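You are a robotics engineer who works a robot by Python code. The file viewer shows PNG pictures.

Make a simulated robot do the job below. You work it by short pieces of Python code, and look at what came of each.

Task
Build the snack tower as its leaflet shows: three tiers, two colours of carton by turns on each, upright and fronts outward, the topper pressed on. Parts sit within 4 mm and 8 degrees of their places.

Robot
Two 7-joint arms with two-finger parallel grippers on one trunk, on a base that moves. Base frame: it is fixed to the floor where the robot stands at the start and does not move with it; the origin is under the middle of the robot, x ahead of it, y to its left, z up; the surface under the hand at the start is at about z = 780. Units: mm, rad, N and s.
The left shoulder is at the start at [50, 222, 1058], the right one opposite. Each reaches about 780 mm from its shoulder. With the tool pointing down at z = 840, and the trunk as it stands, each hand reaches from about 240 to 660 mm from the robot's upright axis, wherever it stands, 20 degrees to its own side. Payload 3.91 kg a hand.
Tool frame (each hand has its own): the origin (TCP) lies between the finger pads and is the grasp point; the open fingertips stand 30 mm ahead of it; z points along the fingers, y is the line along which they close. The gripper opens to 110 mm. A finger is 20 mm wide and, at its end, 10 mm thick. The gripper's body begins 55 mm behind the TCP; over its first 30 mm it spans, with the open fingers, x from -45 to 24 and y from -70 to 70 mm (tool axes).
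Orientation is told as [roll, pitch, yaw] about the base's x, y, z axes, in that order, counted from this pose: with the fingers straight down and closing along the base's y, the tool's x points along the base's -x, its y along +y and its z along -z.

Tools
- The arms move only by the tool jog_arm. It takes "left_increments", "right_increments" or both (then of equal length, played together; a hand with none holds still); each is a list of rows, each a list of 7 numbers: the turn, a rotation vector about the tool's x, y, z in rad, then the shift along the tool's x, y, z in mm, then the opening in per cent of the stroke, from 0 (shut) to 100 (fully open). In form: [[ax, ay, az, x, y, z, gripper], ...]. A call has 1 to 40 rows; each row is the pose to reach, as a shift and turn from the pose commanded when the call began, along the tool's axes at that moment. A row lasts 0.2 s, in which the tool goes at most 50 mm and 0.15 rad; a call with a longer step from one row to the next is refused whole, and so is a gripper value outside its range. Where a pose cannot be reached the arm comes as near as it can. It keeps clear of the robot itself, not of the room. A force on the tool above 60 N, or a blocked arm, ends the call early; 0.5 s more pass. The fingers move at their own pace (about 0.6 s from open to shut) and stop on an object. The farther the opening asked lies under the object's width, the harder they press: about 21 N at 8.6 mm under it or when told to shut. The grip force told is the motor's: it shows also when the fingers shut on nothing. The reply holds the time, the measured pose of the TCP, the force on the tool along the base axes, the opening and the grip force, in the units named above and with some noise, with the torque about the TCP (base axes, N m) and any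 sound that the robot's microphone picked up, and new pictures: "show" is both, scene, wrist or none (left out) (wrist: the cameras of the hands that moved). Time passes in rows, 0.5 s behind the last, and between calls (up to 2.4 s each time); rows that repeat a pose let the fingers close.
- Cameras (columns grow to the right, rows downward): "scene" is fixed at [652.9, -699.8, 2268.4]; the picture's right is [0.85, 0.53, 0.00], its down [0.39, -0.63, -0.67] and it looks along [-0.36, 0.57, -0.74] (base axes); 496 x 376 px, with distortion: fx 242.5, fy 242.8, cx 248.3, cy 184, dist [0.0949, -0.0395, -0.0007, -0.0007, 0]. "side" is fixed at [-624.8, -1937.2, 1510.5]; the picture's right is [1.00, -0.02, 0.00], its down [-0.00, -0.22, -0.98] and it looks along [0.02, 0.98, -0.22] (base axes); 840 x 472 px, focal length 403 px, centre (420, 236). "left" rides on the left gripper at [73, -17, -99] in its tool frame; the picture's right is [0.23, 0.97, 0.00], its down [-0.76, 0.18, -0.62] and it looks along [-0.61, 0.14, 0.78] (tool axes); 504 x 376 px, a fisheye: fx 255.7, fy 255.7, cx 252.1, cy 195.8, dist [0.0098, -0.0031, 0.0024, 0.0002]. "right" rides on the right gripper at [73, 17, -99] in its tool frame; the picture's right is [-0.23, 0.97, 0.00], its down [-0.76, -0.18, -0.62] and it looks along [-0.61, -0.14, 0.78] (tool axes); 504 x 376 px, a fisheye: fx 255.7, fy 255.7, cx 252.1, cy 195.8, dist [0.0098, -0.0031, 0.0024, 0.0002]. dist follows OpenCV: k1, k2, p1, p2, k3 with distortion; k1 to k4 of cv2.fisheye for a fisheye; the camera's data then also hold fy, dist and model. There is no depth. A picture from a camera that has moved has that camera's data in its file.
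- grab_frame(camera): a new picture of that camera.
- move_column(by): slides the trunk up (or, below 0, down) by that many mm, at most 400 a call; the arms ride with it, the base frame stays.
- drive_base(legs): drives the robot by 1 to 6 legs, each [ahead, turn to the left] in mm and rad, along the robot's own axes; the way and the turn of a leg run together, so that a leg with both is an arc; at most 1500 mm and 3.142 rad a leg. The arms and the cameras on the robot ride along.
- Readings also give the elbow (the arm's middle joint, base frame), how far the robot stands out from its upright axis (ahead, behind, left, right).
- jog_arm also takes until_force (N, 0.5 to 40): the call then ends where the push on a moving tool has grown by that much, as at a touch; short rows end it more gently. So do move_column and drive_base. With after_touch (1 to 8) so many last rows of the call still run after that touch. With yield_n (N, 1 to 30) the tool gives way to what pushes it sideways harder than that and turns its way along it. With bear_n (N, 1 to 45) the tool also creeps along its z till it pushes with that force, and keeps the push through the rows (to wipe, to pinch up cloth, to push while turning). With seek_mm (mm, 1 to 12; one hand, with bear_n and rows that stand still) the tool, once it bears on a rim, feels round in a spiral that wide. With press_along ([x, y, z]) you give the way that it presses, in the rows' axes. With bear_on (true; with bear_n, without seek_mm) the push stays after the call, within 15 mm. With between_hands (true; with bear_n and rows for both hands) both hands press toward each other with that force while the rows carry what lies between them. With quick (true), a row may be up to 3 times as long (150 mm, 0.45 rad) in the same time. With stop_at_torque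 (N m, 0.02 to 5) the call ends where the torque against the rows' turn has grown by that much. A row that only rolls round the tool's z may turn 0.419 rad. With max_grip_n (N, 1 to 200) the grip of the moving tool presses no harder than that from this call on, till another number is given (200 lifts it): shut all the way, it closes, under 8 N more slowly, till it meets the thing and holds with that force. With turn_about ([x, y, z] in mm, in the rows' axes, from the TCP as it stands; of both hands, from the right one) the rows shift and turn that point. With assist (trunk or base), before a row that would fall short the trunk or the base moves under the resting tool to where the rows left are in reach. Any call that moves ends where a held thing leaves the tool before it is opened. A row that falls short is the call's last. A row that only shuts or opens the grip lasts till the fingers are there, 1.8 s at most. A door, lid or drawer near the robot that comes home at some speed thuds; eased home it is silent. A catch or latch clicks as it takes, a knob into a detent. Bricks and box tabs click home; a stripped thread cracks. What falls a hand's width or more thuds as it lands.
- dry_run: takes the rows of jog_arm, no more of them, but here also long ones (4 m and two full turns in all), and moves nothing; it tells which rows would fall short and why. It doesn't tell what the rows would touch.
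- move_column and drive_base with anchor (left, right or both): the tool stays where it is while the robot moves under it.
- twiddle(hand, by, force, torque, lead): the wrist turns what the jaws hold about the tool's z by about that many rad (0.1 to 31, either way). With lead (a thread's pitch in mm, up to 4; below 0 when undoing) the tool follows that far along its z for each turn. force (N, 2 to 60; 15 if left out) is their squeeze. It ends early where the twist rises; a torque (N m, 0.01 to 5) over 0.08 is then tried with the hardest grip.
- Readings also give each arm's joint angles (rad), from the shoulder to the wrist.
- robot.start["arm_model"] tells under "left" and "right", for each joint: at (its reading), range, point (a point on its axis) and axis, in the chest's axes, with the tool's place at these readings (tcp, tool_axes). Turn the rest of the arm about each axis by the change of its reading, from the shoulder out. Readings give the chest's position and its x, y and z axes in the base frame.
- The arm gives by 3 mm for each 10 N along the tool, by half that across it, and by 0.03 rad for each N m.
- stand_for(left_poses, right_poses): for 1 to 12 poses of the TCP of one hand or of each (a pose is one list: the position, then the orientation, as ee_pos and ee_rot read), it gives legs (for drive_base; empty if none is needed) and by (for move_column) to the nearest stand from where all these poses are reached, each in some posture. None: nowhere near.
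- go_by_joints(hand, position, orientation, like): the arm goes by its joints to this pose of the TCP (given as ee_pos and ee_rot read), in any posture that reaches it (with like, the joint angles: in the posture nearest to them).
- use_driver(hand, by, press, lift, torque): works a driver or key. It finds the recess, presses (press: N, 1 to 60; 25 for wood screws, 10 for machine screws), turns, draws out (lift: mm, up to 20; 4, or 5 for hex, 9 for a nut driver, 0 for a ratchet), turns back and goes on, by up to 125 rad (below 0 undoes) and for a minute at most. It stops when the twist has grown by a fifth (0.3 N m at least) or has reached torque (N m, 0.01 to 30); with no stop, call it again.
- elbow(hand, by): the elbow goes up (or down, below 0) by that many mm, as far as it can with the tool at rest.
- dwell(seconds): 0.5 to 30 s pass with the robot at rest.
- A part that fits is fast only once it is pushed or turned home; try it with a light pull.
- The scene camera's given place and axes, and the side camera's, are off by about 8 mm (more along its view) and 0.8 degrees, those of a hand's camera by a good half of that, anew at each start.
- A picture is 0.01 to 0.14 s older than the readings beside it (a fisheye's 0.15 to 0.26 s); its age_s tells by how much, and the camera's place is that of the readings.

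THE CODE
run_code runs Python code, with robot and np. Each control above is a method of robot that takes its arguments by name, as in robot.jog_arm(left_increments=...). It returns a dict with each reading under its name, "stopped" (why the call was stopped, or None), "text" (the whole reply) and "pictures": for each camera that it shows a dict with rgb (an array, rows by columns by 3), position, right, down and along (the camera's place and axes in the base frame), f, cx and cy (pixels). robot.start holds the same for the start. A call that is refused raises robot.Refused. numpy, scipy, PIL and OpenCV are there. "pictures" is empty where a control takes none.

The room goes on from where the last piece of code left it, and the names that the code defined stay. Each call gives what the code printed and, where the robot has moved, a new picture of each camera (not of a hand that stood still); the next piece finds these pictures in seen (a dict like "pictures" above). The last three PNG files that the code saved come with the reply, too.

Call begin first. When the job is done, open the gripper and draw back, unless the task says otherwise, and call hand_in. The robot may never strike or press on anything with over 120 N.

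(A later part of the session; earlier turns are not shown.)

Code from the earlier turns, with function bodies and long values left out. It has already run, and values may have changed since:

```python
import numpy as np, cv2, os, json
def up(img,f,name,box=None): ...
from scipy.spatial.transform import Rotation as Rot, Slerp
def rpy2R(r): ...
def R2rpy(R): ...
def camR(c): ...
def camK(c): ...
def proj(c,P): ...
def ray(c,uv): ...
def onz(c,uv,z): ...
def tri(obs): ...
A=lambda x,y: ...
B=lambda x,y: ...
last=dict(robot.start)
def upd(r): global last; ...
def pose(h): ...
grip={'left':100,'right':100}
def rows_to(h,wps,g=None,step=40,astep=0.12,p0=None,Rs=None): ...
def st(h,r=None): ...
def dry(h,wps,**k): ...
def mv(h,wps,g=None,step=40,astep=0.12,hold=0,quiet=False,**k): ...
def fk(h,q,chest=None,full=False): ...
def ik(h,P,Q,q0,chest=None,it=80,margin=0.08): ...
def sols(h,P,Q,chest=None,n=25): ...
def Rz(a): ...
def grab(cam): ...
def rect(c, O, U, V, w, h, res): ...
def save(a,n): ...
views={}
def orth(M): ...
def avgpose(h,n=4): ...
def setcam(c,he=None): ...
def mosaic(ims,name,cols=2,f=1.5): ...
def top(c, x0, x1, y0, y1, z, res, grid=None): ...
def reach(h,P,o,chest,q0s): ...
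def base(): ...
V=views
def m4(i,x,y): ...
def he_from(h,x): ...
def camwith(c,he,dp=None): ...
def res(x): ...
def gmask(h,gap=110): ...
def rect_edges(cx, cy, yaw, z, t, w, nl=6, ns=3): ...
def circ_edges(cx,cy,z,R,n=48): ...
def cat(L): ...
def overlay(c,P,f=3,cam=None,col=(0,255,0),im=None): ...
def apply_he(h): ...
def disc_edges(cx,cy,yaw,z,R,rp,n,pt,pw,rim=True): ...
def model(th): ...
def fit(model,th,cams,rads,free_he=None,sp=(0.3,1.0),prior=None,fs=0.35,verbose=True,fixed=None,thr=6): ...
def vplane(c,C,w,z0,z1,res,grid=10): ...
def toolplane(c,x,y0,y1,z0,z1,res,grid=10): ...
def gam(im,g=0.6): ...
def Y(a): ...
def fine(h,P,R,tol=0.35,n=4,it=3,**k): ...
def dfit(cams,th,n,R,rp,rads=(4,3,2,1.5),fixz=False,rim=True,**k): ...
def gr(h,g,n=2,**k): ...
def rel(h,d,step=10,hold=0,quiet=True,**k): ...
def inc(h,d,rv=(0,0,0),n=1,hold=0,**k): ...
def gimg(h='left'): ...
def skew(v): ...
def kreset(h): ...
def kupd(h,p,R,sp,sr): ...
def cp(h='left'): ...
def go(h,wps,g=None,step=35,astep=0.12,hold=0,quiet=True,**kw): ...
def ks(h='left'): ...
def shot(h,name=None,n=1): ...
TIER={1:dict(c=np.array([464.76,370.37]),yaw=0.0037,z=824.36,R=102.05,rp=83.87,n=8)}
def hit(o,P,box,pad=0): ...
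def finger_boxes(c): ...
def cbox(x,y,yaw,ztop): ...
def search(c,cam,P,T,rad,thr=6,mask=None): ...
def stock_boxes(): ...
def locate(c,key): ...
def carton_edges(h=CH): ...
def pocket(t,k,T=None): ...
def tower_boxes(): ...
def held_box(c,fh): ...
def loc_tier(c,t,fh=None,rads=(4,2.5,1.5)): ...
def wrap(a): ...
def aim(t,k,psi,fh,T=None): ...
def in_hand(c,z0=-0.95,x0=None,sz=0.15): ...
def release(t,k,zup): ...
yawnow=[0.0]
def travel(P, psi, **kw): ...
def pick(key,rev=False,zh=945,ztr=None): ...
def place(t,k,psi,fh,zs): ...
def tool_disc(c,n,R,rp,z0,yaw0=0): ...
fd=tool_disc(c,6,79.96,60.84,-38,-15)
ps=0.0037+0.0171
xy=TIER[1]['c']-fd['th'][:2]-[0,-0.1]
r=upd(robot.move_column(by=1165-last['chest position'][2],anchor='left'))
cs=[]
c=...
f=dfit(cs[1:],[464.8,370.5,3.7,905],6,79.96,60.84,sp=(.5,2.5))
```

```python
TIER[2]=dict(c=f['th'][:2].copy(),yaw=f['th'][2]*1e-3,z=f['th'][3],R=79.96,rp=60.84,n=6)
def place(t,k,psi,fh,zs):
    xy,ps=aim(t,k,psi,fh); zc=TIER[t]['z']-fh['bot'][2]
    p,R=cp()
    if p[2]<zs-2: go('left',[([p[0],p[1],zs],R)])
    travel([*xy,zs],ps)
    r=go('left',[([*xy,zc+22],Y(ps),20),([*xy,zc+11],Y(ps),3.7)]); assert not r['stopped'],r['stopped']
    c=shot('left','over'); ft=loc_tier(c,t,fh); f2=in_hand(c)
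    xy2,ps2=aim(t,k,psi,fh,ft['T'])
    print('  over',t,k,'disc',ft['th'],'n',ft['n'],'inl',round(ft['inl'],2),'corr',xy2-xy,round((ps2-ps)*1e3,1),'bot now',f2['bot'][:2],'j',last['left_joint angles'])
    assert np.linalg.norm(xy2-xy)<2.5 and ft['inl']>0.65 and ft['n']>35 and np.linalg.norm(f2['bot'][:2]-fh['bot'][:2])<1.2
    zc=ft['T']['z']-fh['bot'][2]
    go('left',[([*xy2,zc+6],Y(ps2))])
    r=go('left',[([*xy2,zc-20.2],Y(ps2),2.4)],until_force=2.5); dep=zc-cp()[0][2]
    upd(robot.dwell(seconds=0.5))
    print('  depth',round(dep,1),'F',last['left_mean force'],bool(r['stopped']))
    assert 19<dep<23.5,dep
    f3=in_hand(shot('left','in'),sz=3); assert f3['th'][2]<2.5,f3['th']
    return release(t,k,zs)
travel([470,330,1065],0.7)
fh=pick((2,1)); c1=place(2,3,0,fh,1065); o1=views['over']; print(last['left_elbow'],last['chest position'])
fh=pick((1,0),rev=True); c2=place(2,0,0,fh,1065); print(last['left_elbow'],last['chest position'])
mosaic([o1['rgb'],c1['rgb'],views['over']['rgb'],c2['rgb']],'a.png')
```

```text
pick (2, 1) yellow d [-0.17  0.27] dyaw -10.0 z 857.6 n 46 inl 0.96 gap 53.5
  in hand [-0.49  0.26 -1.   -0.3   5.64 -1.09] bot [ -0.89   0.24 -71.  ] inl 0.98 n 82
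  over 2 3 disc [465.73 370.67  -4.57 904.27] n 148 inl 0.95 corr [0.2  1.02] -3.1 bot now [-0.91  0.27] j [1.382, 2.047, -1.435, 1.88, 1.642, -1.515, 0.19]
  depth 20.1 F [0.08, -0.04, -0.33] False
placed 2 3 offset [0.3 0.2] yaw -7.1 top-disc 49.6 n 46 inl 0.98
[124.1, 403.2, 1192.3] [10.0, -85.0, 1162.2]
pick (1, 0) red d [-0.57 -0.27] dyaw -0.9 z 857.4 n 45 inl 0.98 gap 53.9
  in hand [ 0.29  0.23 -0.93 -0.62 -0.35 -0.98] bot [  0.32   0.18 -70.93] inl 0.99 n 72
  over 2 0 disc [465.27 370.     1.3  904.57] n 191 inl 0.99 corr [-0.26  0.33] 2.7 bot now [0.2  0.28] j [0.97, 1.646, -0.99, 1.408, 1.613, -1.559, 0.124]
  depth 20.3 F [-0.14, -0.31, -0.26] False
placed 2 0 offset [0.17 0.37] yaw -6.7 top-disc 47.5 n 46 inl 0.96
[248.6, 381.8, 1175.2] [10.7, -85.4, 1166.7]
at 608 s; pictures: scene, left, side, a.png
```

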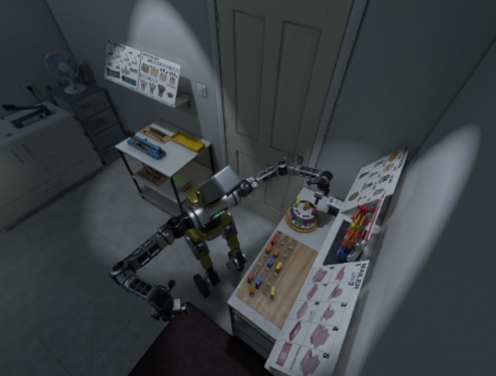

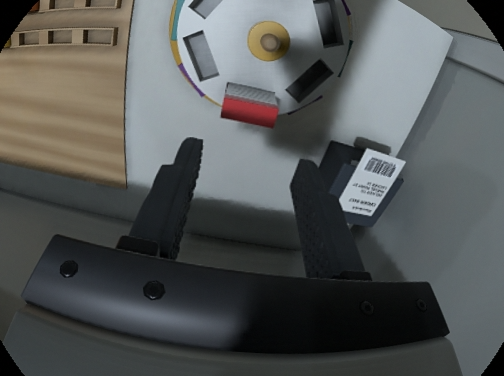

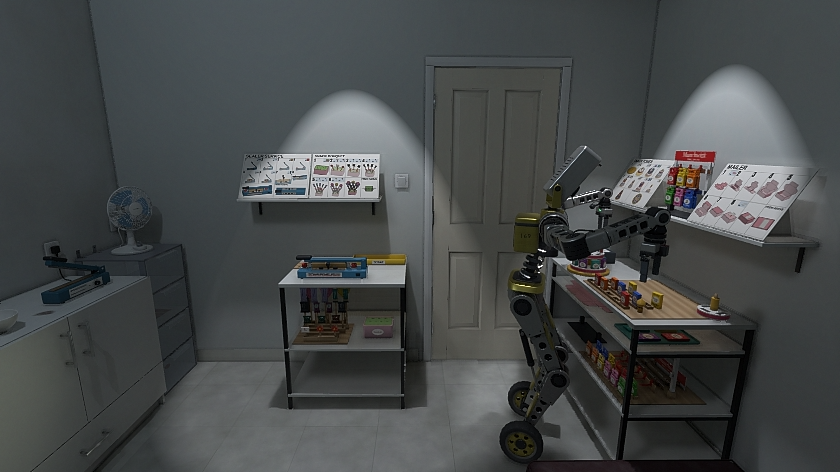

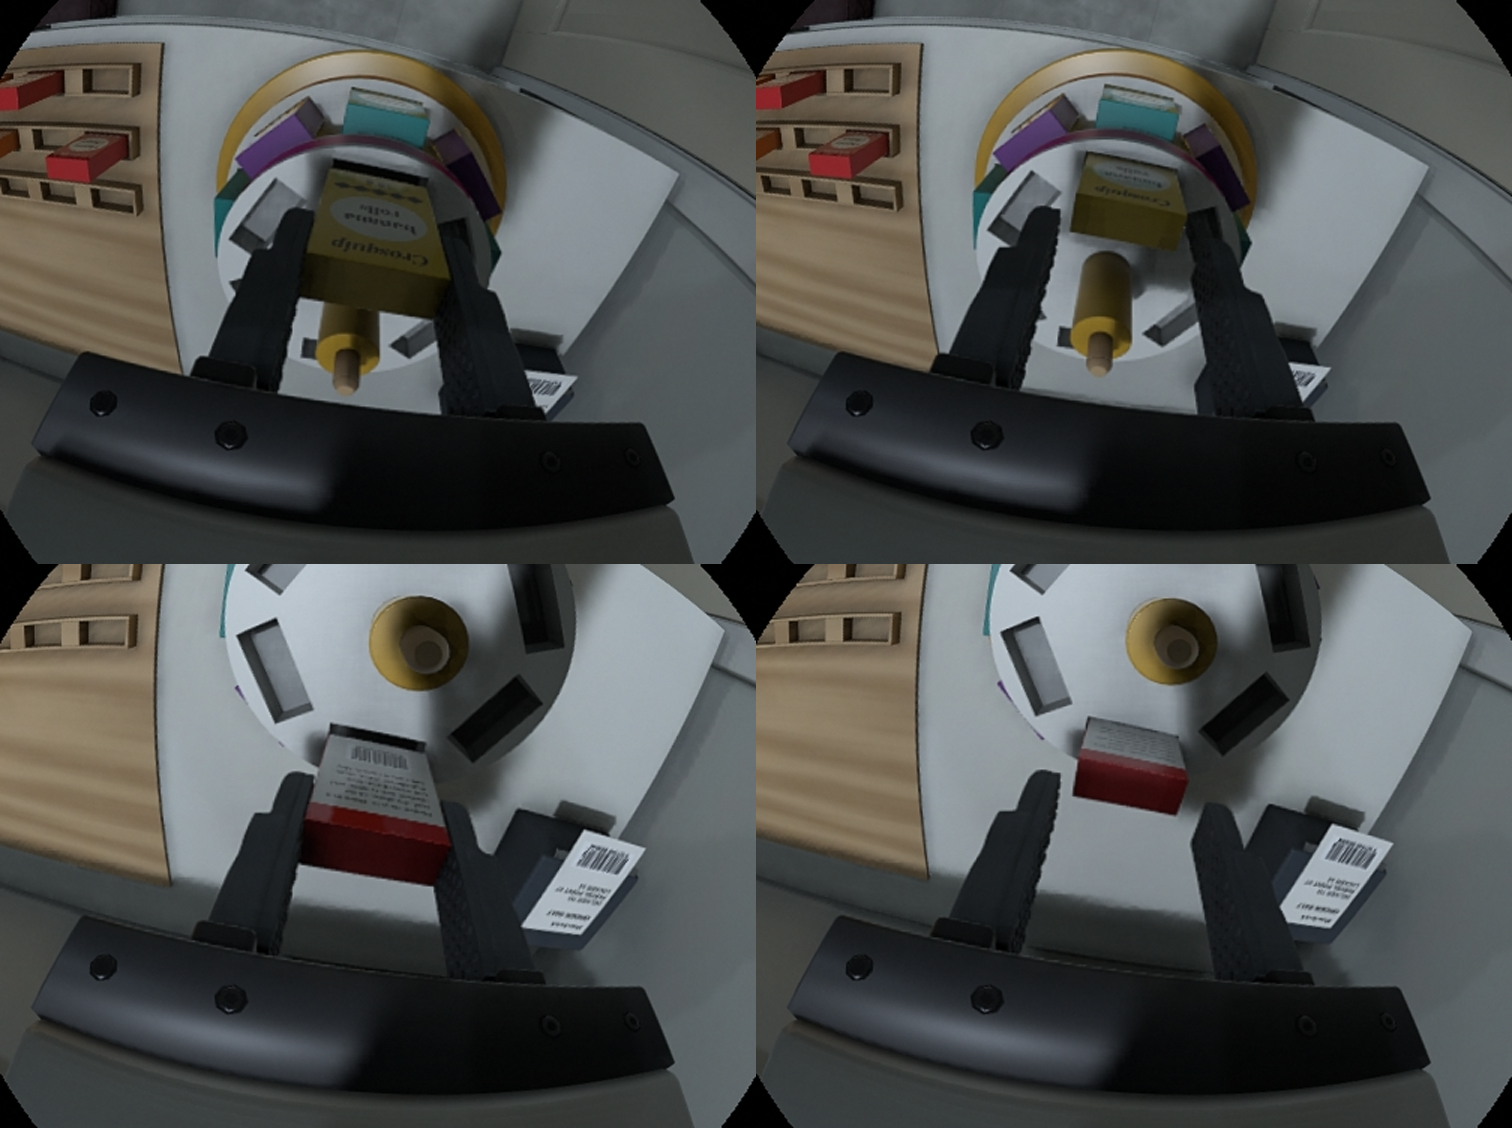

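```python
fh=pick((0,1)); c1=place(2,2,-np.pi/3,fh,1065); print(last['left_elbow'],last['chest position'])
fh=pick((2,3)); c2=place(2,5,2*np.pi/3,fh,1065); print(last['left_elbow'],last['chest position'])
mosaic([c1['rgb'],c2['rgb']],'a.png')
TP,e=tri([(V['l0'],(284/3,129/3)),(V['l4'],(674/1.5,343/1.5)),(V['r2'],(363/1.5,(615-564)/1.5))]); print(TP,e)
save(np.hstack([vplane(V['l1'],TP,60,775,875,7),vplane(V['r0'],TP,60,775,875,7),vplane(V['l0'],TP,60,775,875,7)]),'b.png')
```

```text
pick (0, 1) red d [-0.12  0.6 ] dyaw -6.9 z 857.7 n 44 inl 0.86 gap 53.7
  in hand [-0.1   0.24 -0.93 -0.74  2.6  -1.84] bot [ -0.28   0.18 -70.93] inl 0.81 n 81
  over 2 2 disc [465.29 370.63  -8.01 904.43] n 92 inl 0.91 corr [0.11 1.  ] -6.6 bot now [0.  0.2] j [1.133, 1.967, -1.299, 1.599, 1.731, -1.436, -1.054]
  depth 20.2 F [-0.07, 0.1, -0.43] False
placed 2 2 offset [0.39 0.94] yaw -14.0 top-disc 47.7 n 46 inl 1.0
[147.3, 400.0, 1216.8] [10.3, -84.1, 1165.5]
pick (2, 3) yellow d [-0.46 -0.04] dyaw -5.3 z 857.4 n 46 inl 0.96 gap 53.5
  in hand [ 1.06  0.35 -0.98  0.42  7.68 -1.55] bot [  0.52   0.38 -70.97] inl 0.96 n 72
  over 2 5 disc [464.83 369.37  -2.81 904.51] n 78 inl 0.79 corr [-0.77 -0.51] -1.4 bot now [0.51 0.23] j [1.367, 1.709, -1.368, 1.686, 1.599, -1.564, 2.421]
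  depth 20.2 F [0.03, 0.44, 0.05] False
placed 2 5 offset [-0.32 -1.03] yaw -5.7 top-disc 48.6 n 46 inl 1.0
[223.9, 390.0, 1178.4] [11.5, -84.5, 1170.3]
[ 425.75 -260.97  856.4 ] [1.2, 0.4, 0.6]
at 661 s; pictures: scene, left, side, a.png, b.png
```

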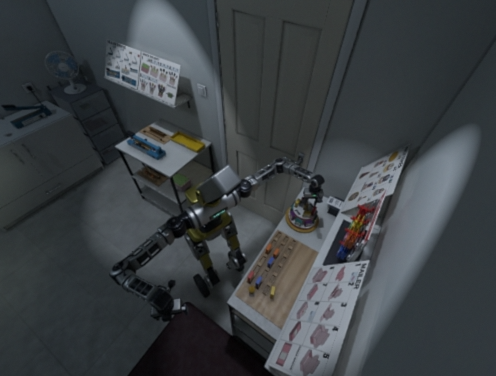

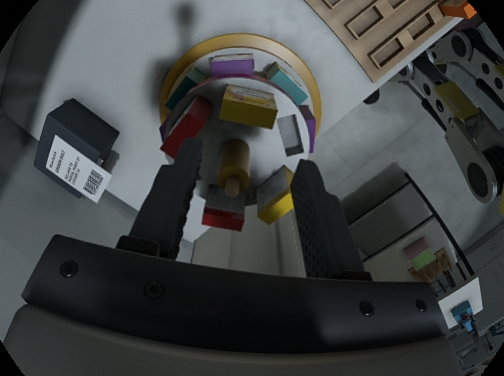

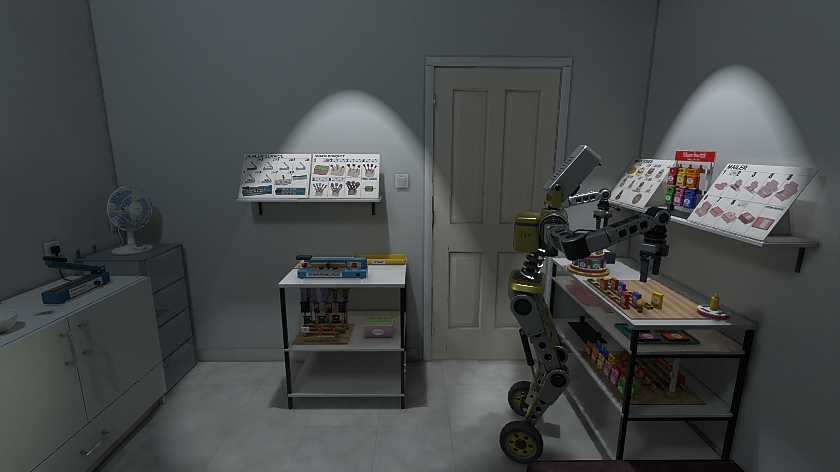

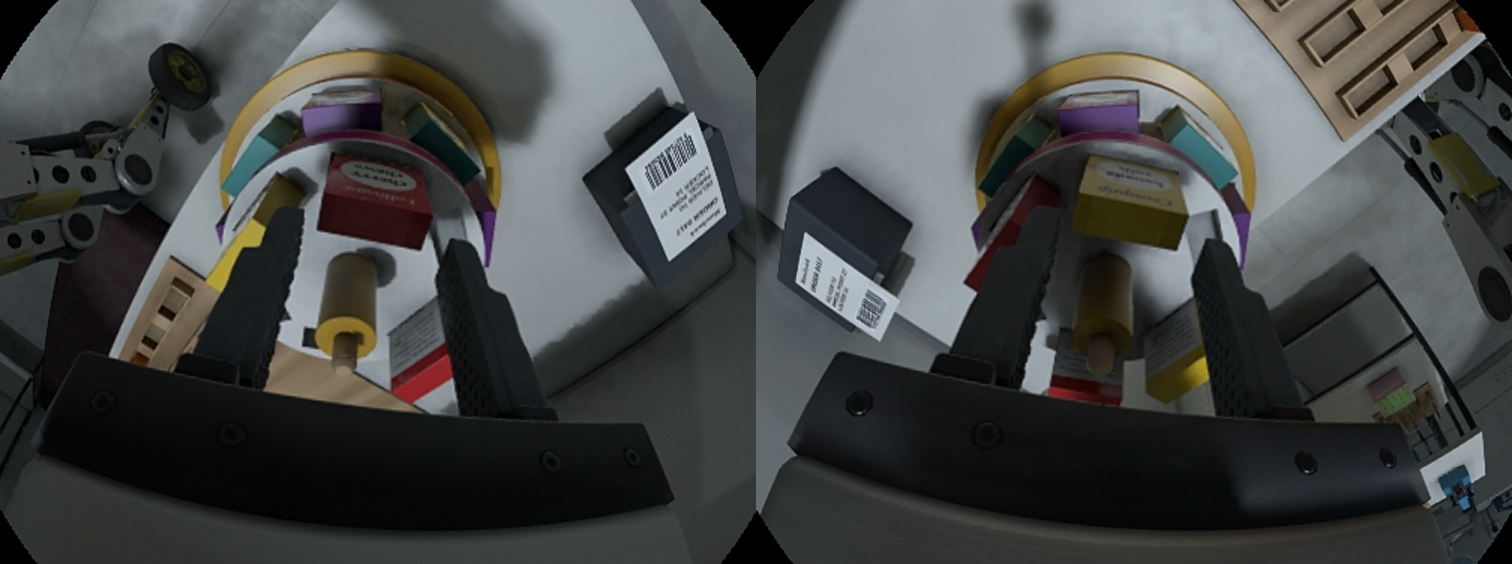

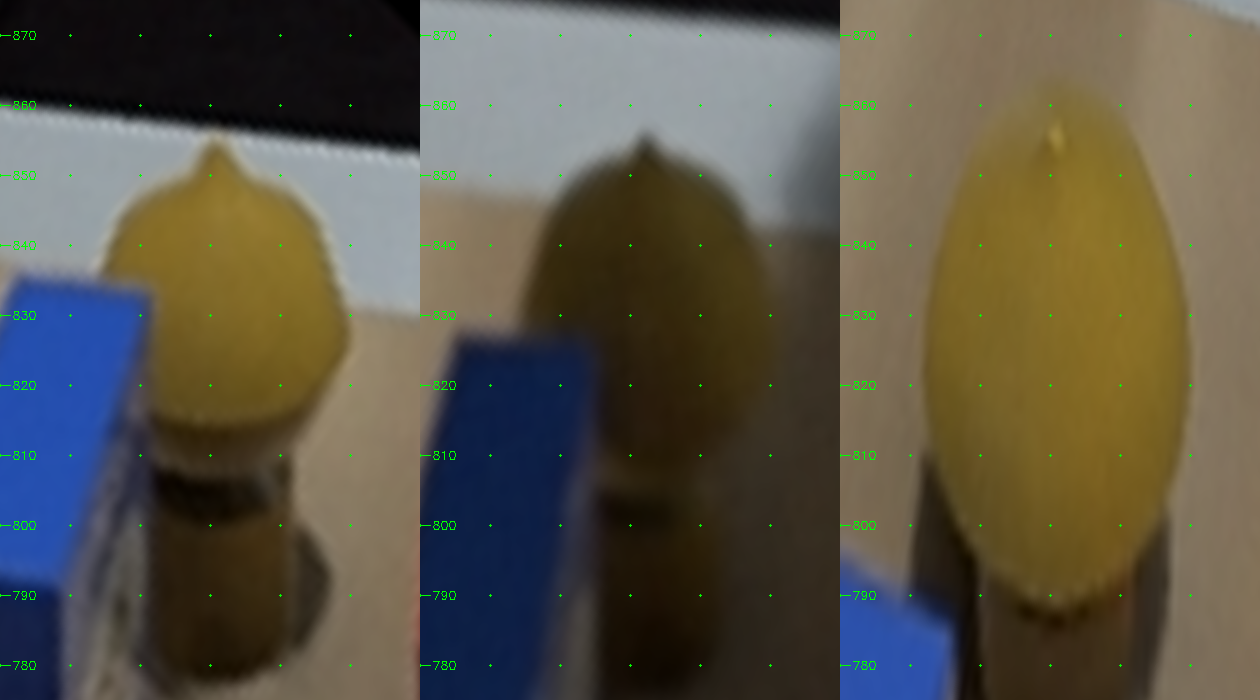

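```python
fh=pick((0,5)); c1=place(2,4,np.pi/3,fh,1065); print(last['left_elbow'],last['chest position'])
fh=pick((2,5)); c2=place(2,1,-2*np.pi/3,fh,1065); print(last['left_elbow'],last['chest position'])
grip['left']=100; travel([480,371,1075],0); c3=shot('left','tier2top')
mosaic([c1['rgb'],c2['rgb']],'a.png'); up(c3['rgb'],3,'b.png')
```

```text
pick (0, 5) red d [-0.48 -0.48] dyaw 3.4 z 858.3 n 46 inl 0.78 gap 53.4
  in hand [ 0.86  0.27 -0.97 -1.1   6.25  1.23] bot [  0.42   0.19 -70.96] inl 0.99 n 72
  over 2 4 disc [464.85 370.86 -11.57 904.25] n 75 inl 0.97 corr [-1.22  1.33] -10.1 bot now [0.64 0.1 ] j [1.473, 1.899, -1.485, 1.922, 1.6, -1.557, 1.421]
  depth 20.1 F [0.15, -0.06, -0.26] False
placed 2 4 offset [-1.01  1.38] yaw -1.7 top-disc 48.8 n 46 inl 0.98
[167.4, 402.3, 1177.3] [11.5, -85.6, 1169.9]
pick (2, 5) yellow d [ 1.1  -0.39] dyaw -10.6 z 857.2 n 46 inl 1.0 gap 53.8
  in hand [-0.06  0.32 -0.95 -0.51  7.29 -0.53] bot [ -0.57   0.29 -70.95] inl 1.0 n 82
  over 2 1 disc [464.88 370.82  -9.78 904.54] n 66 inl 0.94 corr [-0.21  0.73] -8.3 bot now [-0.41  0.13] j [1.339, 1.742, -1.372, 1.361, 1.618, -1.55, -2.119]
  depth 20.4 F [-0.26, -0.02, -0.24] False
placed 2 1 offset [0.48 1.2 ] yaw -11.6 top-disc 48.9 n 46 inl 0.96
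[217.3, 390.7, 1182.1] [10.9, -85.7, 1170.5]
at 724 s; pictures: scene, left, side, a.png, b.png
```

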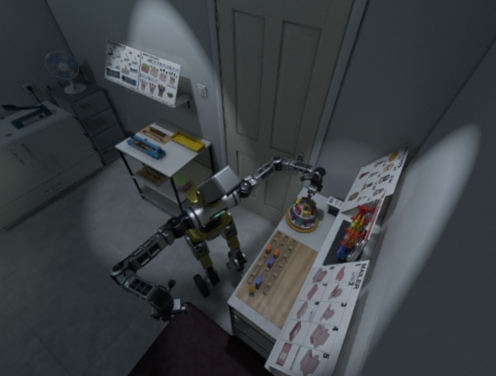

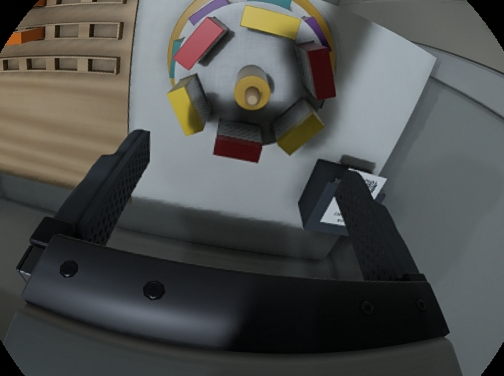

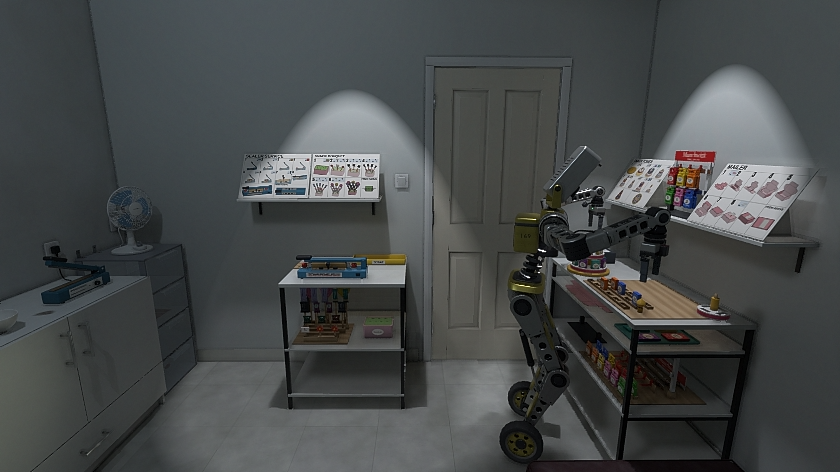

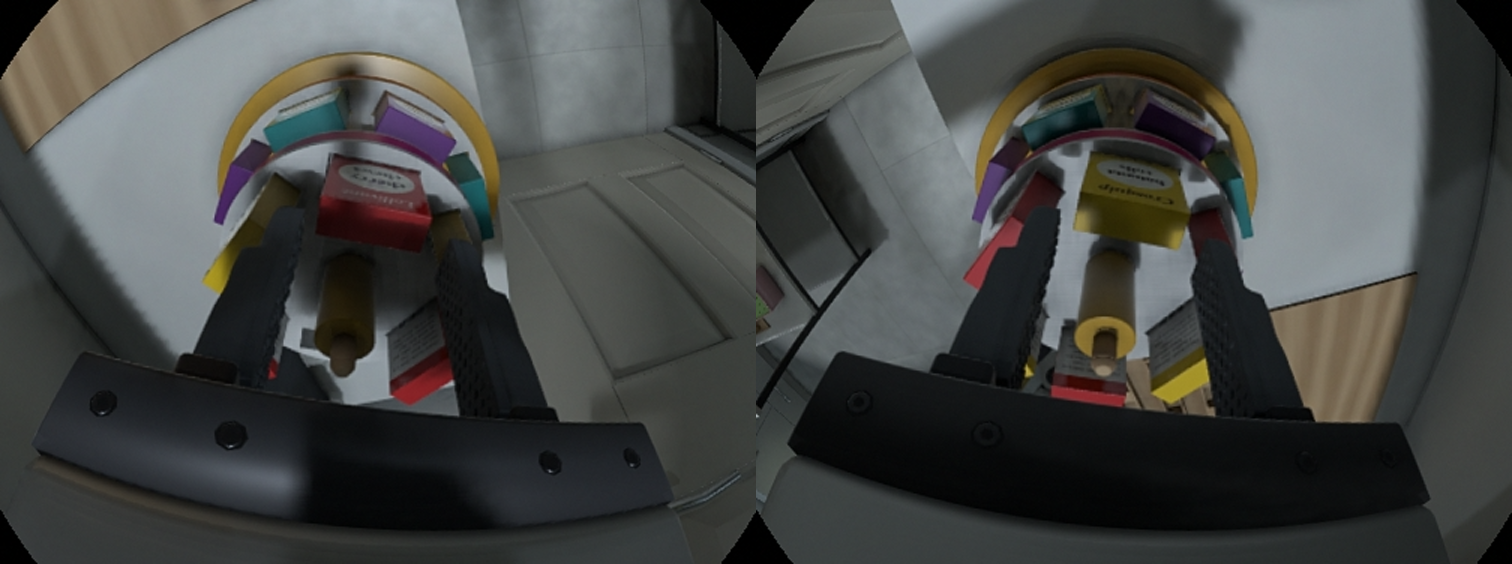

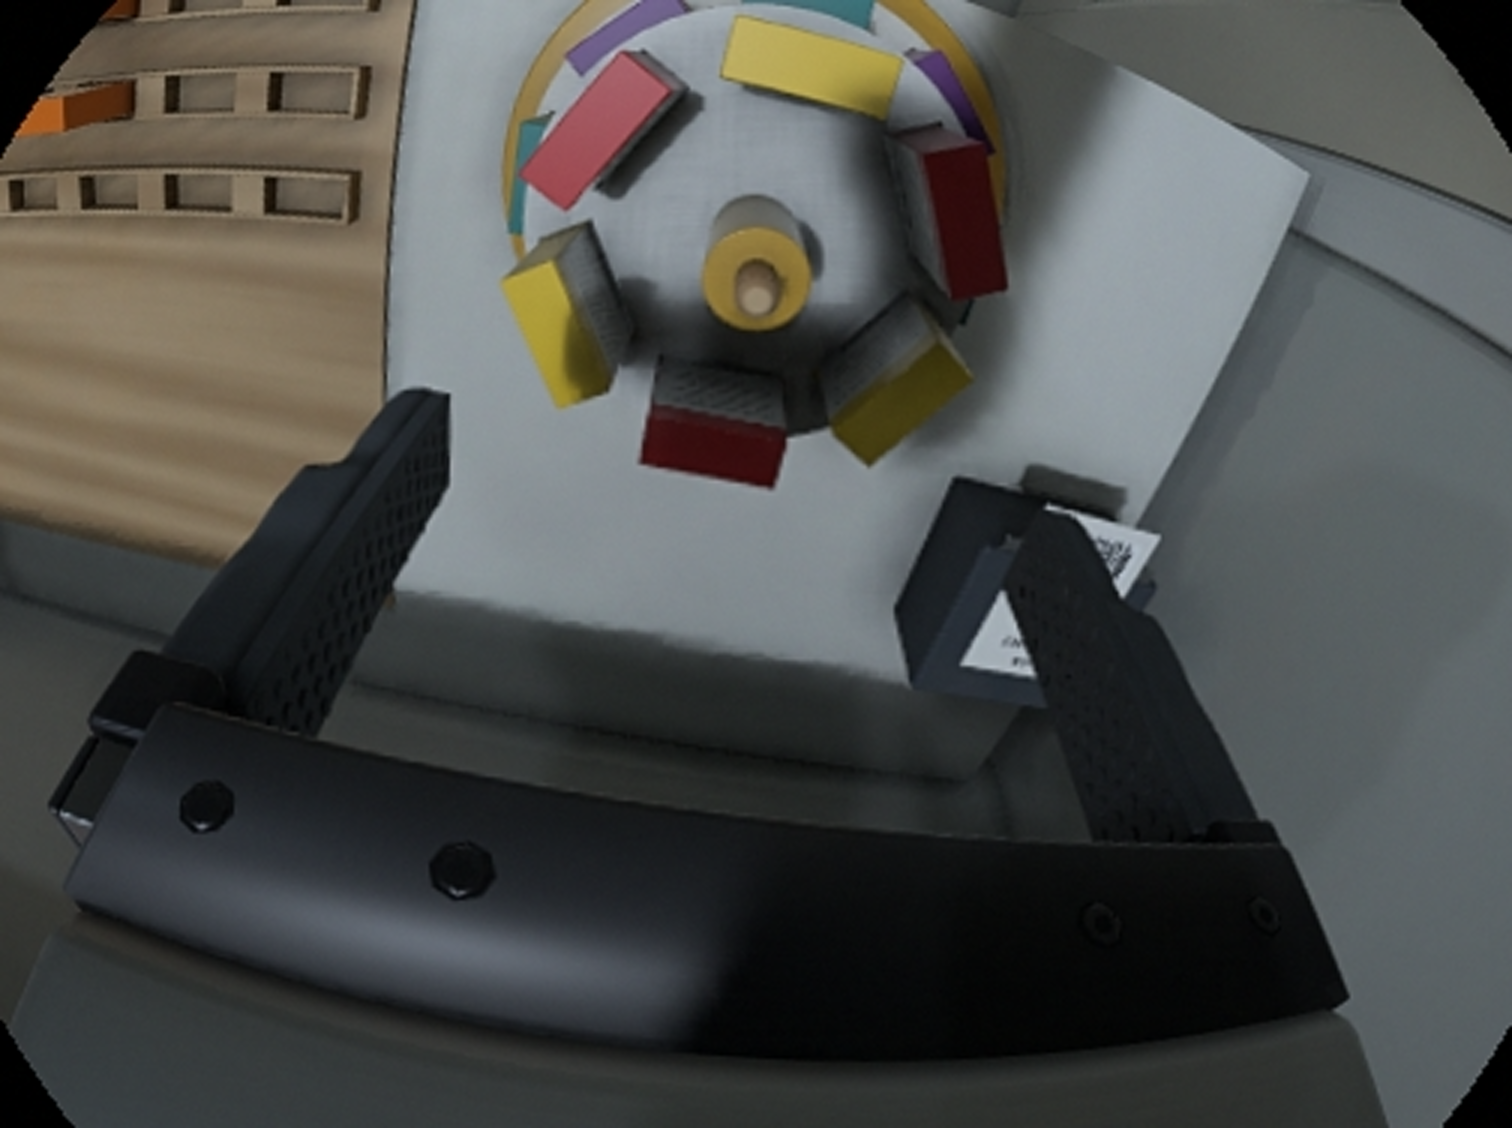

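```python
cs=[V['r3'],V['l7'],V['l6'],V['r5'],V['r4']]
save(np.hstack([top(c,650,800,-370,-220,812.2,4,25) for c in cs[:2]]),'a.png')
m=lambda t:disc_edges(t[0],t[1],t[2]*1e-3,812.2,t[3],t[4],4,20.05,46.97)
f=fit(m,[722,-293,-17,60,38],cs,(6,5,3,2,1.5),prior=[20,20,100,5,5],verbose=True,thr=4); print(f['th']); S3=f['th'].copy()
def TR(psi,tilt): return Rz(psi)@rpy2R([0,-tilt,0])
for hd in(-0.7,-0.85,-1.0):
    for tilt in(0.2,0.3,0.4):
        ch=(np.array([10.5,-86,1090.]),Rz(hd))
        q,e,pts=ik('left',np.array([S3[0],S3[1],850]),TR(-0.5,tilt),[1.4,0.4,-1.4,0.8,1.4,-1.5,0.8],ch); print(hd,tilt,q,round(e,4),pts[3],pts[5])
```

```text
rad 6 n 313 med|r| 1.79 inl 0.18
rad 5 n 310 med|r| 0.99 inl 0.35
rad 3 n 302 med|r| 0.17 inl 0.90
rad 2 n 294 med|r| 0.16 inl 0.96
rad 1.5 n 294 med|r| 0.15 inl 0.96
[ 734.05 -297.29   77.43   61.03   40.04]
-0.7 0.2 [ 1.47  0.15 -1.55  0.11  1.54 -1.27  0.11] 0.0887 [ 463.35  -68.87 1062.36] [ 675.91 -262.15 1034.  ]
-0.7 0.3 [ 1.46  0.2  -1.39  0.17  1.35 -1.18  0.18] 0.0834 [ 434.45 -119.68 1062.04] [ 672.67 -280.31 1033.87]
-0.7 0.4 [ 1.41  0.38 -1.41  0.55  1.26 -1.13  0.4 ] 0.0 [ 466.37  -57.7  1048.91] [ 669.11 -261.82 1025.  ]
-0.85 0.2 [ 1.43  0.53 -1.39  0.48  1.36 -1.32  0.3 ] 0.0 [ 484.97  -88.62 1056.02] [ 700.92 -279.19 1036.21]
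-0.85 0.3 [ 1.4   0.65 -1.41  0.74  1.31 -1.24  0.45] 0.0 [ 496.42  -52.47 1051.21] [ 684.77 -270.37 1031.51]
-0.85 0.4 [ 1.38  0.74 -1.43  0.91  1.24 -1.15  0.57] 0.0 [ 501.43  -28.01 1048.59] [ 669.12 -261.82 1025.  ]
-1.0 0.2 [ 1.37  0.89 -1.38  0.84  1.36 -1.34  0.46] 0.0 [ 516.42  -57.87 1053.99] [ 700.92 -279.19 1036.21]
-1.0 0.3 [ 1.35  0.97 -1.39  1.    1.31 -1.25  0.56] 0.0001 [ 519.33  -34.75 1053.11] [ 684.75 -270.36 1031.51]
-1.0 0.4 [ 1.33  1.03 -1.41  1.13  1.24 -1.15  0.66] 0.0 [ 520.42  -15.96 1053.02] [ 669.12 -261.82 1025.  ]
at 724 s; pictures: a.png
```

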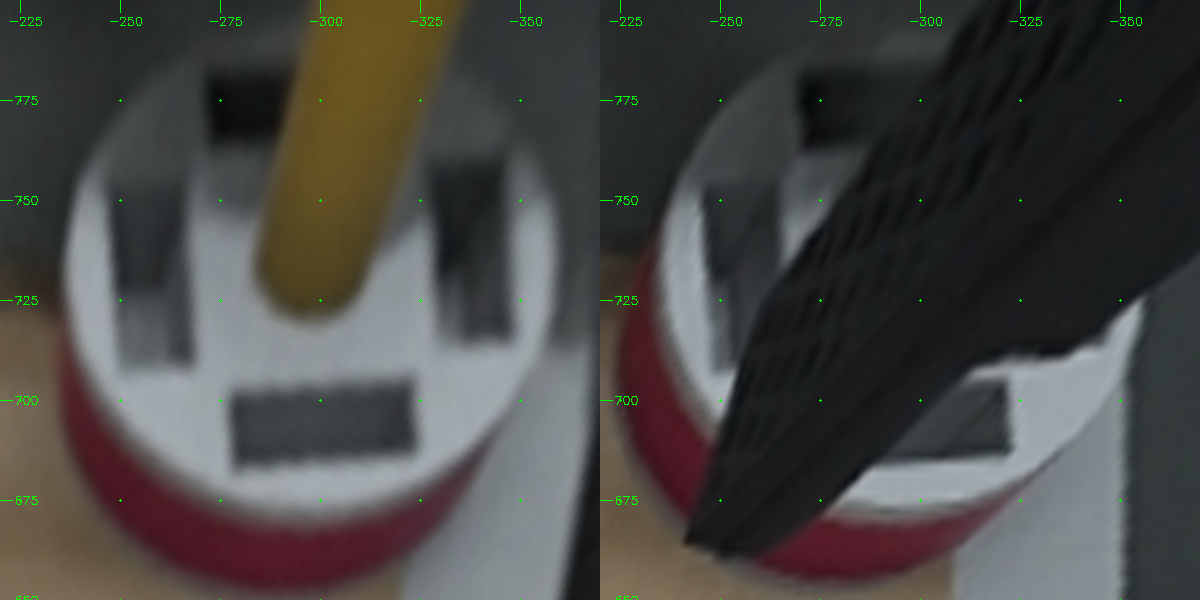

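```python
grip['left']=55; travel([480,50,1075],0)
r=upd(robot.drive_base(legs=[[0,-0.65]])); print(r['stopped'],base()); st('left'); st('right')
r=upd(robot.move_column(by=1092-last['chest position'][2])); st('left'); print(r['stopped'],base(),last['left_joint angles'])
kreset('left')
```

```text
None (array([  11.3,  -86.6, 1170.3]), np.float64(-1.0024028599891925))
left pos [465.3, -263.2, 1074.0] rot [0.004, 0.003, -0.651] F [0.1, -0.3, 0.0] gap 59.9 gF 0.0 elb [522.2, 3.0, 1169.0] stop None t 728.3
right pos [-137.7, -631.1, 1094.8] rot [0.001, 0.001, -1.503] F [-0.3, 0.8, 0.7] gap 110.1 gF 0.2 elb [-349.7, -468.1, 1174.8] stop None t 728.3
left pos [465.3, -262.2, 995.8] rot [0.003, 0.002, -0.653] F [-0.5, 0.5, 0.3] gap 59.9 gF 0.0 elb [521.0, 3.0, 1089.3] stop None t 729.8
None (array([  10.9,  -86.1, 1094.5]), np.float64(-1.002847625740703)) [1.491, 1.1, -1.152, 1.946, 1.667, -1.911, 1.206]
at 730 s; pictures: scene, right, left, side
```

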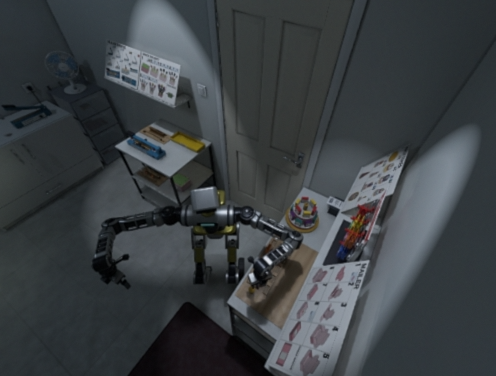

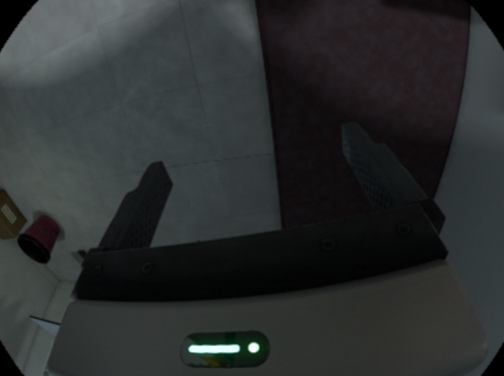

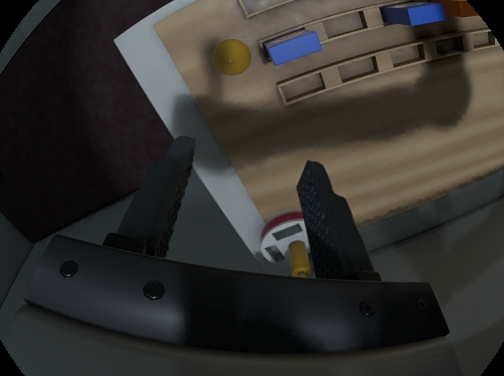

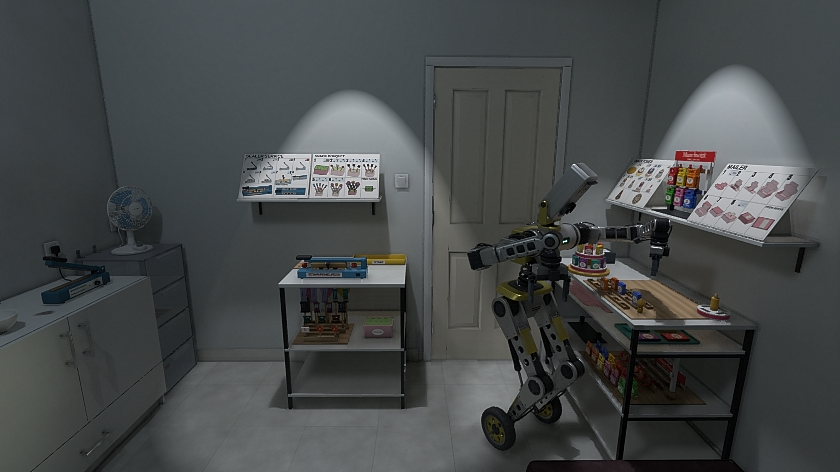

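```python
Rt=TR(-0.5,0.25); u=np.array([np.cos(-0.5),np.sin(-0.5)])
dry('left',[([560,-230,930],Rt),([610,-230,865],Rt),([*(S3[:2]-40*u),860],Rt),([*S3[:2],850],Rt)])
go('left',[([560,-230,930],Rt)]); go('left',[([610,-230,865],Rt)],step=20); ks(); print(last['left_elbow'])
r=go('left',[([*(S3[:2]-60*u),862],Rt)],step=5,until_force=6); print(r['stopped']); ks(); print(last['left_elbow'])
c0=shot('left','d3a0')
r=go('left',[([*(S3[:2]-30*u),860],Rt)],step=5,until_force=6); print(r['stopped']); ks(); print(last['left_elbow'])
c=shot('left','d3a')
for x in(c0,c): x['boxes']=[(np.array([*S3[:2],850]),np.eye(3),[13,13,38])]
P3,T3=cat([disc_edges(0,0,0,0,61.03,40.04,4,20.05,46.97),circ_edges(0,0,0,61.03,60)])
def m6(t):
    Q=Rot.from_rotvec(np.r_[t[3:5],0]*1e-3).as_matrix()@Rz(t[5]*1e-3); return P3@Q.T+t[:3],T3@Q.T
f=fit(m6,[*S3[:2],812.2,0,0,S3[2]],[c0,c],(5,4,3,2,1.5),sp=(.3,1),prior=[10,10,10,80,80,100],verbose=False,thr=4); print(f['th'],f['sd'][:6],f['n'],f['inl'])
save(overlay(c,m6(f['th'])[0][c['used']],cam=f['cams'][1]),'a.png')
```

```text
every row is in reach
cmd [ 609.95 -229.64  865.63] [   0.12 -250.59 -498.03] sd [0.47 0.49 0.47 2.37 2.26 2.35] | read [609.8, -229.3, 866.7] [-0.002, -0.25, -0.495] F [-0.3, 0.7, -0.4]
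[506.3, 77.7, 1066.0]
None
cmd [ 681.41 -268.19  862.12] [  -0.43 -250.25 -497.94] sd [0.4  0.43 0.43 2.02 1.87 1.94] | read [681.3, -267.9, 862.4] [-0.002, -0.25, -0.493] F [0.1, -1.1, 0.2]
[520.1, 14.9, 1058.5]
None
cmd [ 707.82 -283.11  859.75] [  -0.19 -249.62 -500.32] sd [0.36 0.39 0.39 2.02 1.81 1.88] | read [708.3, -283.7, 859.0] [-0.002, -0.25, -0.493] F [-0.2, -0.4, -0.7]
[519.9, -10.3, 1051.5]
[ 735.21 -297.58  811.01   -0.32   -0.97   72.98] [0.31 0.24 0.32 3.18 3.28 3.52] 167 0.9101796407185628
at 739 s; pictures: scene, left, side, a.png
```

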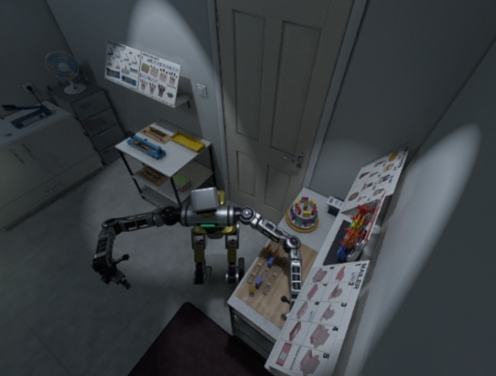

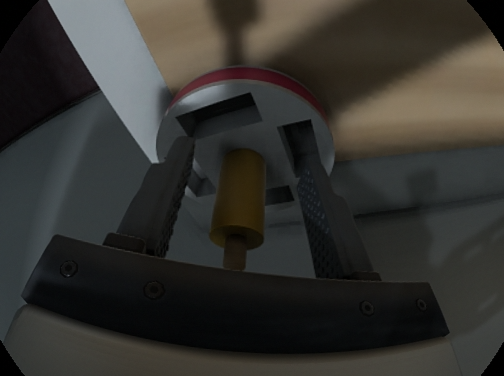

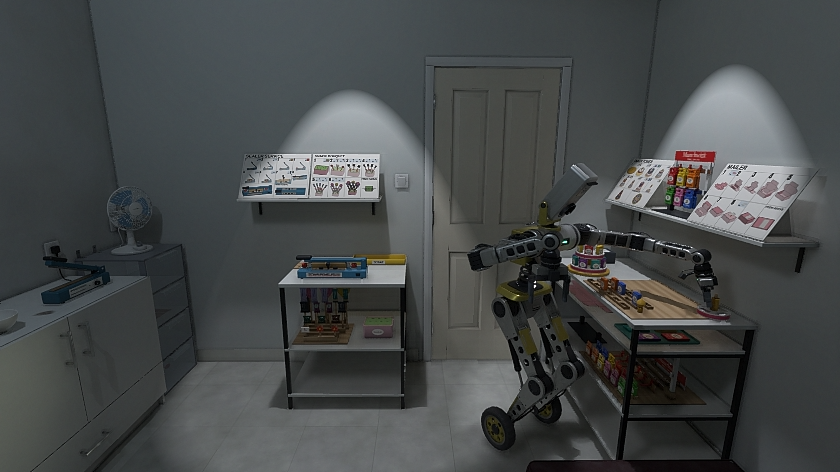

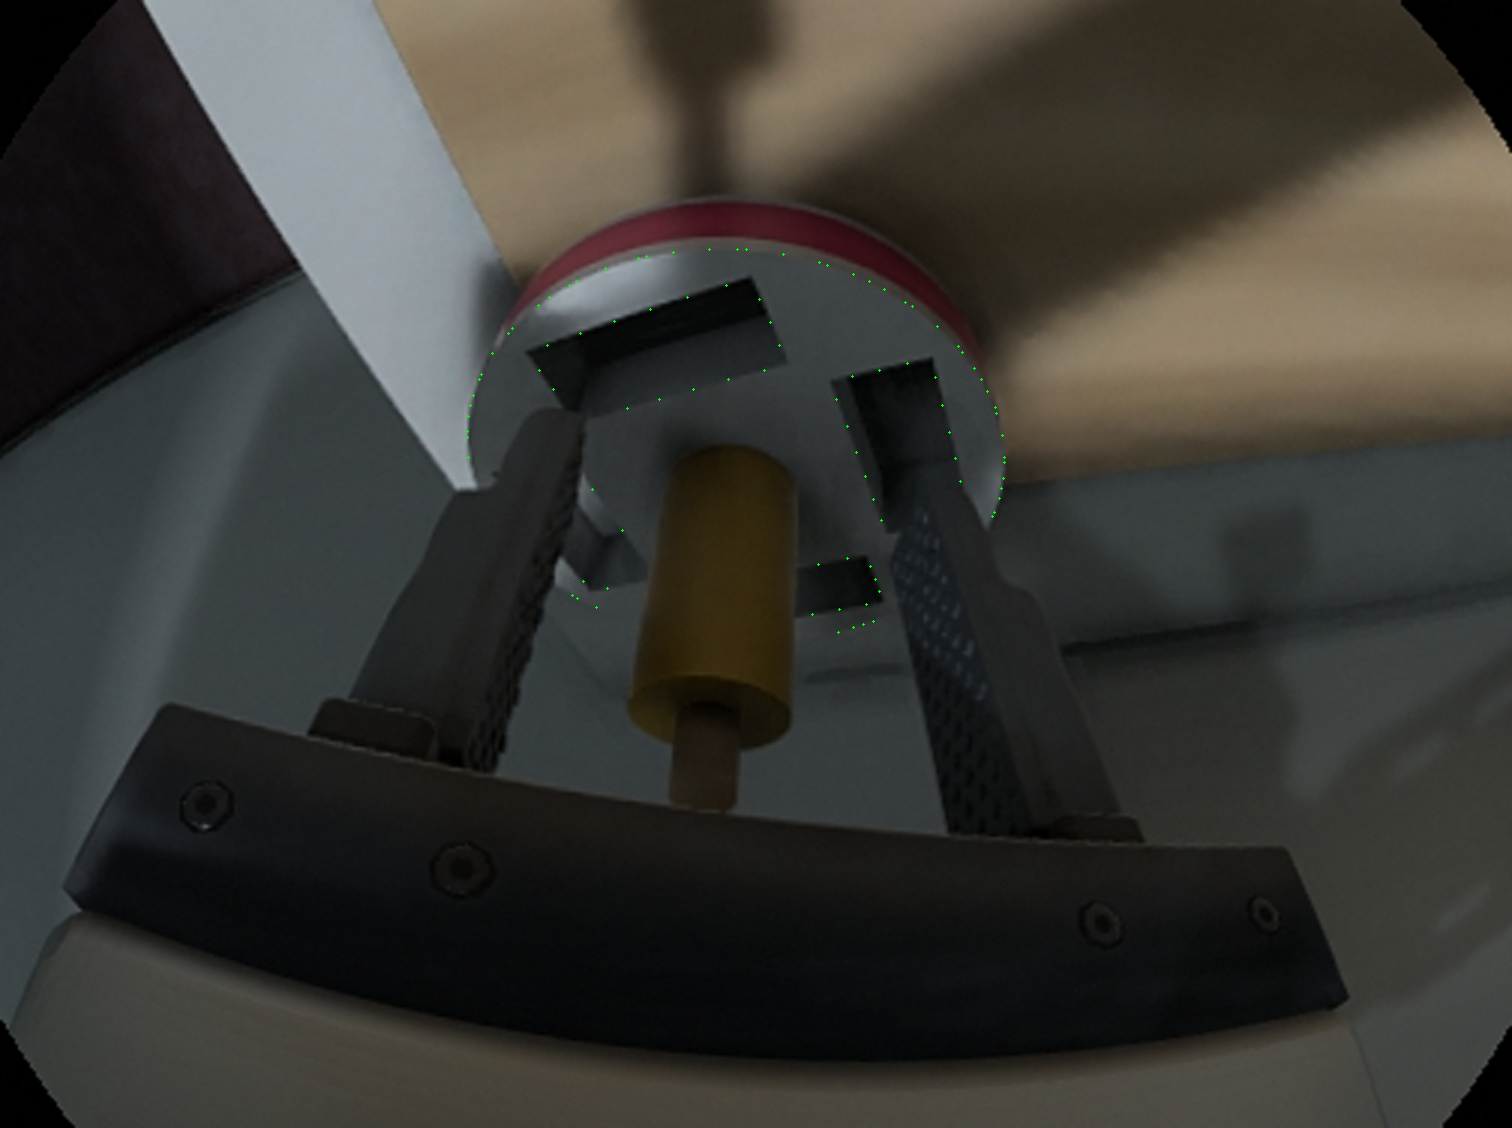

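```python
g3=np.array([734.9,-297.5])
r=go('left',[([*g3,850],Rt)],step=4,until_force=5); print(r['stopped']); ks()
gr('left',30); gr('left',0,3); st('left'); assert 28<last['left_finger_gap']<31
go('left',[([*g3,864],Rt,4)]); ks()
Rt2=TR(-0.575,0.25)
go('left',[([660,-240,864],Rt),([595,-130,864],Rt2)],step=18); ks()
r=go('left',[([595,-130,844],Rt2,1.5)],until_force=2.5); print(r['stopped']); ks()
gr('left',55,3)
go('left',[([*(np.array([595,-130])-45*np.array([np.cos(-.575),np.sin(-.575)])),866],Rt2)],step=8); c=shot('left','d3b')
go('left',[([540,-100,960],Y(-0.3))]); ks()
```

```text
None
cmd [ 735.12 -297.08  850.13] [   0.4  -250.31 -498.97] sd [0.33 0.37 0.37 2.01 1.75 1.82] | read [735.8, -295.8, 850.5] [-0.002, -0.248, -0.495] F [-0.4, 0.1, 0.6]
left pos [735.6, -296.0, 850.6] rot [-0.004, -0.249, -0.5] F [0.2, 0.1, -0.7] gap 28.9 gF 20.9 elb [514.0, -48.0, 1044.5] stop None t 743.1
cmd [ 734.88 -297.41  864.04] [   0.03 -250.05 -499.81] sd [0.3  0.33 0.33 2.01 1.72 1.79] | read [734.7, -297.0, 864.2] [-0.004, -0.249, -0.5] F [0.7, 0.5, -0.8]
cmd [ 594.86 -130.05  864.04] [   0.3  -249.95 -574.43] sd [0.34 0.29 0.35 1.72 1.58 1.57] | read [594.5, -130.2, 864.1] [0.002, -0.25, -0.573] F [1.3, -0.1, 0.4]
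stopped in row 12 (left hand): the force on the tool changed by as much as was asked; the commanded pose now lies on the row's line, as far along as the tool got
cmd [ 595.52 -129.88  850.29] [   0.5  -249.98 -575.3 ] sd [0.39 0.37 0.7  1.71 1.58 1.53] | read [597.0, -129.6, 850.3] [0.002, -0.25, -0.573] F [-0.4, 0.4, 0.7]
cmd [ 540.2  -100.07  960.33] [  -0.19    0.24 -300.58] sd [0.34 0.34 0.43 1.46 1.38 1.31] | read [540.8, -100.7, 961.0] [-0.003, -0.001, -0.305] F [0.4, 0.0, -0.4]
at 755 s; pictures: scene, left, side
```

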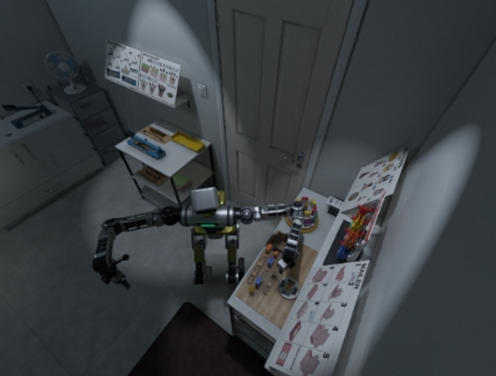

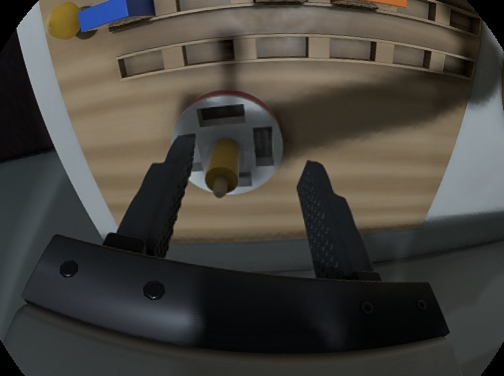

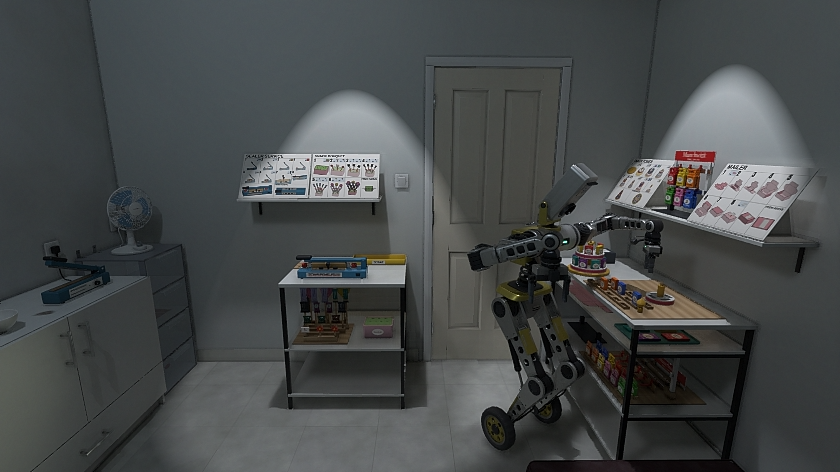

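```python
go('left',[([465,-262,990],Y(-0.65))]); print(last['left_elbow'])
r=upd(robot.move_column(by=1170-last['chest position'][2])); st('left')
r=upd(robot.drive_base(legs=[[0,0.65]])); print(r['stopped'],base()); st('left'); print(last['left_joint angles'])
kreset('left'); yawnow[0]=0
travel([520,-60,1000],0.2); travel([540,-110,940],-0.2); travel([545,-128,900],0); go('left',[([548,-130,866],Y(0))],step=10);go('left',[([570,-130,860],Y(0))],step=6); ks()
c=shot('left','d3c'); c['boxes']=[(np.array([595.5,-130,850]),np.eye(3),[13,13,38])]
f=fit(m6,[595.5,-130,812,0,0,0],[c],(5,4,3,2,1.5),sp=(.001,.001),prior=[10,10,1,2,2,100],verbose=False,thr=4); print(f['th'],f['sd'][:6],f['n'],f['inl'])
```

```text
[520.1, 1.3, 1081.9]
left pos [466.5, -262.7, 1063.8] rot [0.005, 0.003, -0.648] F [-0.1, -0.2, -1.0] gap 60.2 gF 0.1 elb [525.3, 0.7, 1155.8] stop None t 758.1
None (array([  10.4,  -85.2, 1168.5]), np.float64(-0.3503431143871593))
left pos [480.8, 50.1, 1064.1] rot [0.003, 0.002, 0.003] F [-0.4, 0.1, -0.3] gap 60.2 gF 0.1 elb [365.9, 294.9, 1156.3] stop None t 760.4
[1.44, 1.096, -1.112, 1.951, 1.644, -1.915, 1.206]
cmd [ 569.97 -129.8   860.08] [ 0.29 -0.01  0.15] sd [0.35 0.35 0.33 1.8  1.92 1.96] | read [569.8, -129.0, 860.5] [0.001, 0.0, 0.0] F [0.2, -0.1, -0.6]
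[ 596.92 -129.79  810.63   -0.42    0.67   -1.12] [0.11 0.09 0.22 1.87 1.85 4.7 ] 99 0.9191919191919192
at 766 s; pictures: scene, right, left, side
```

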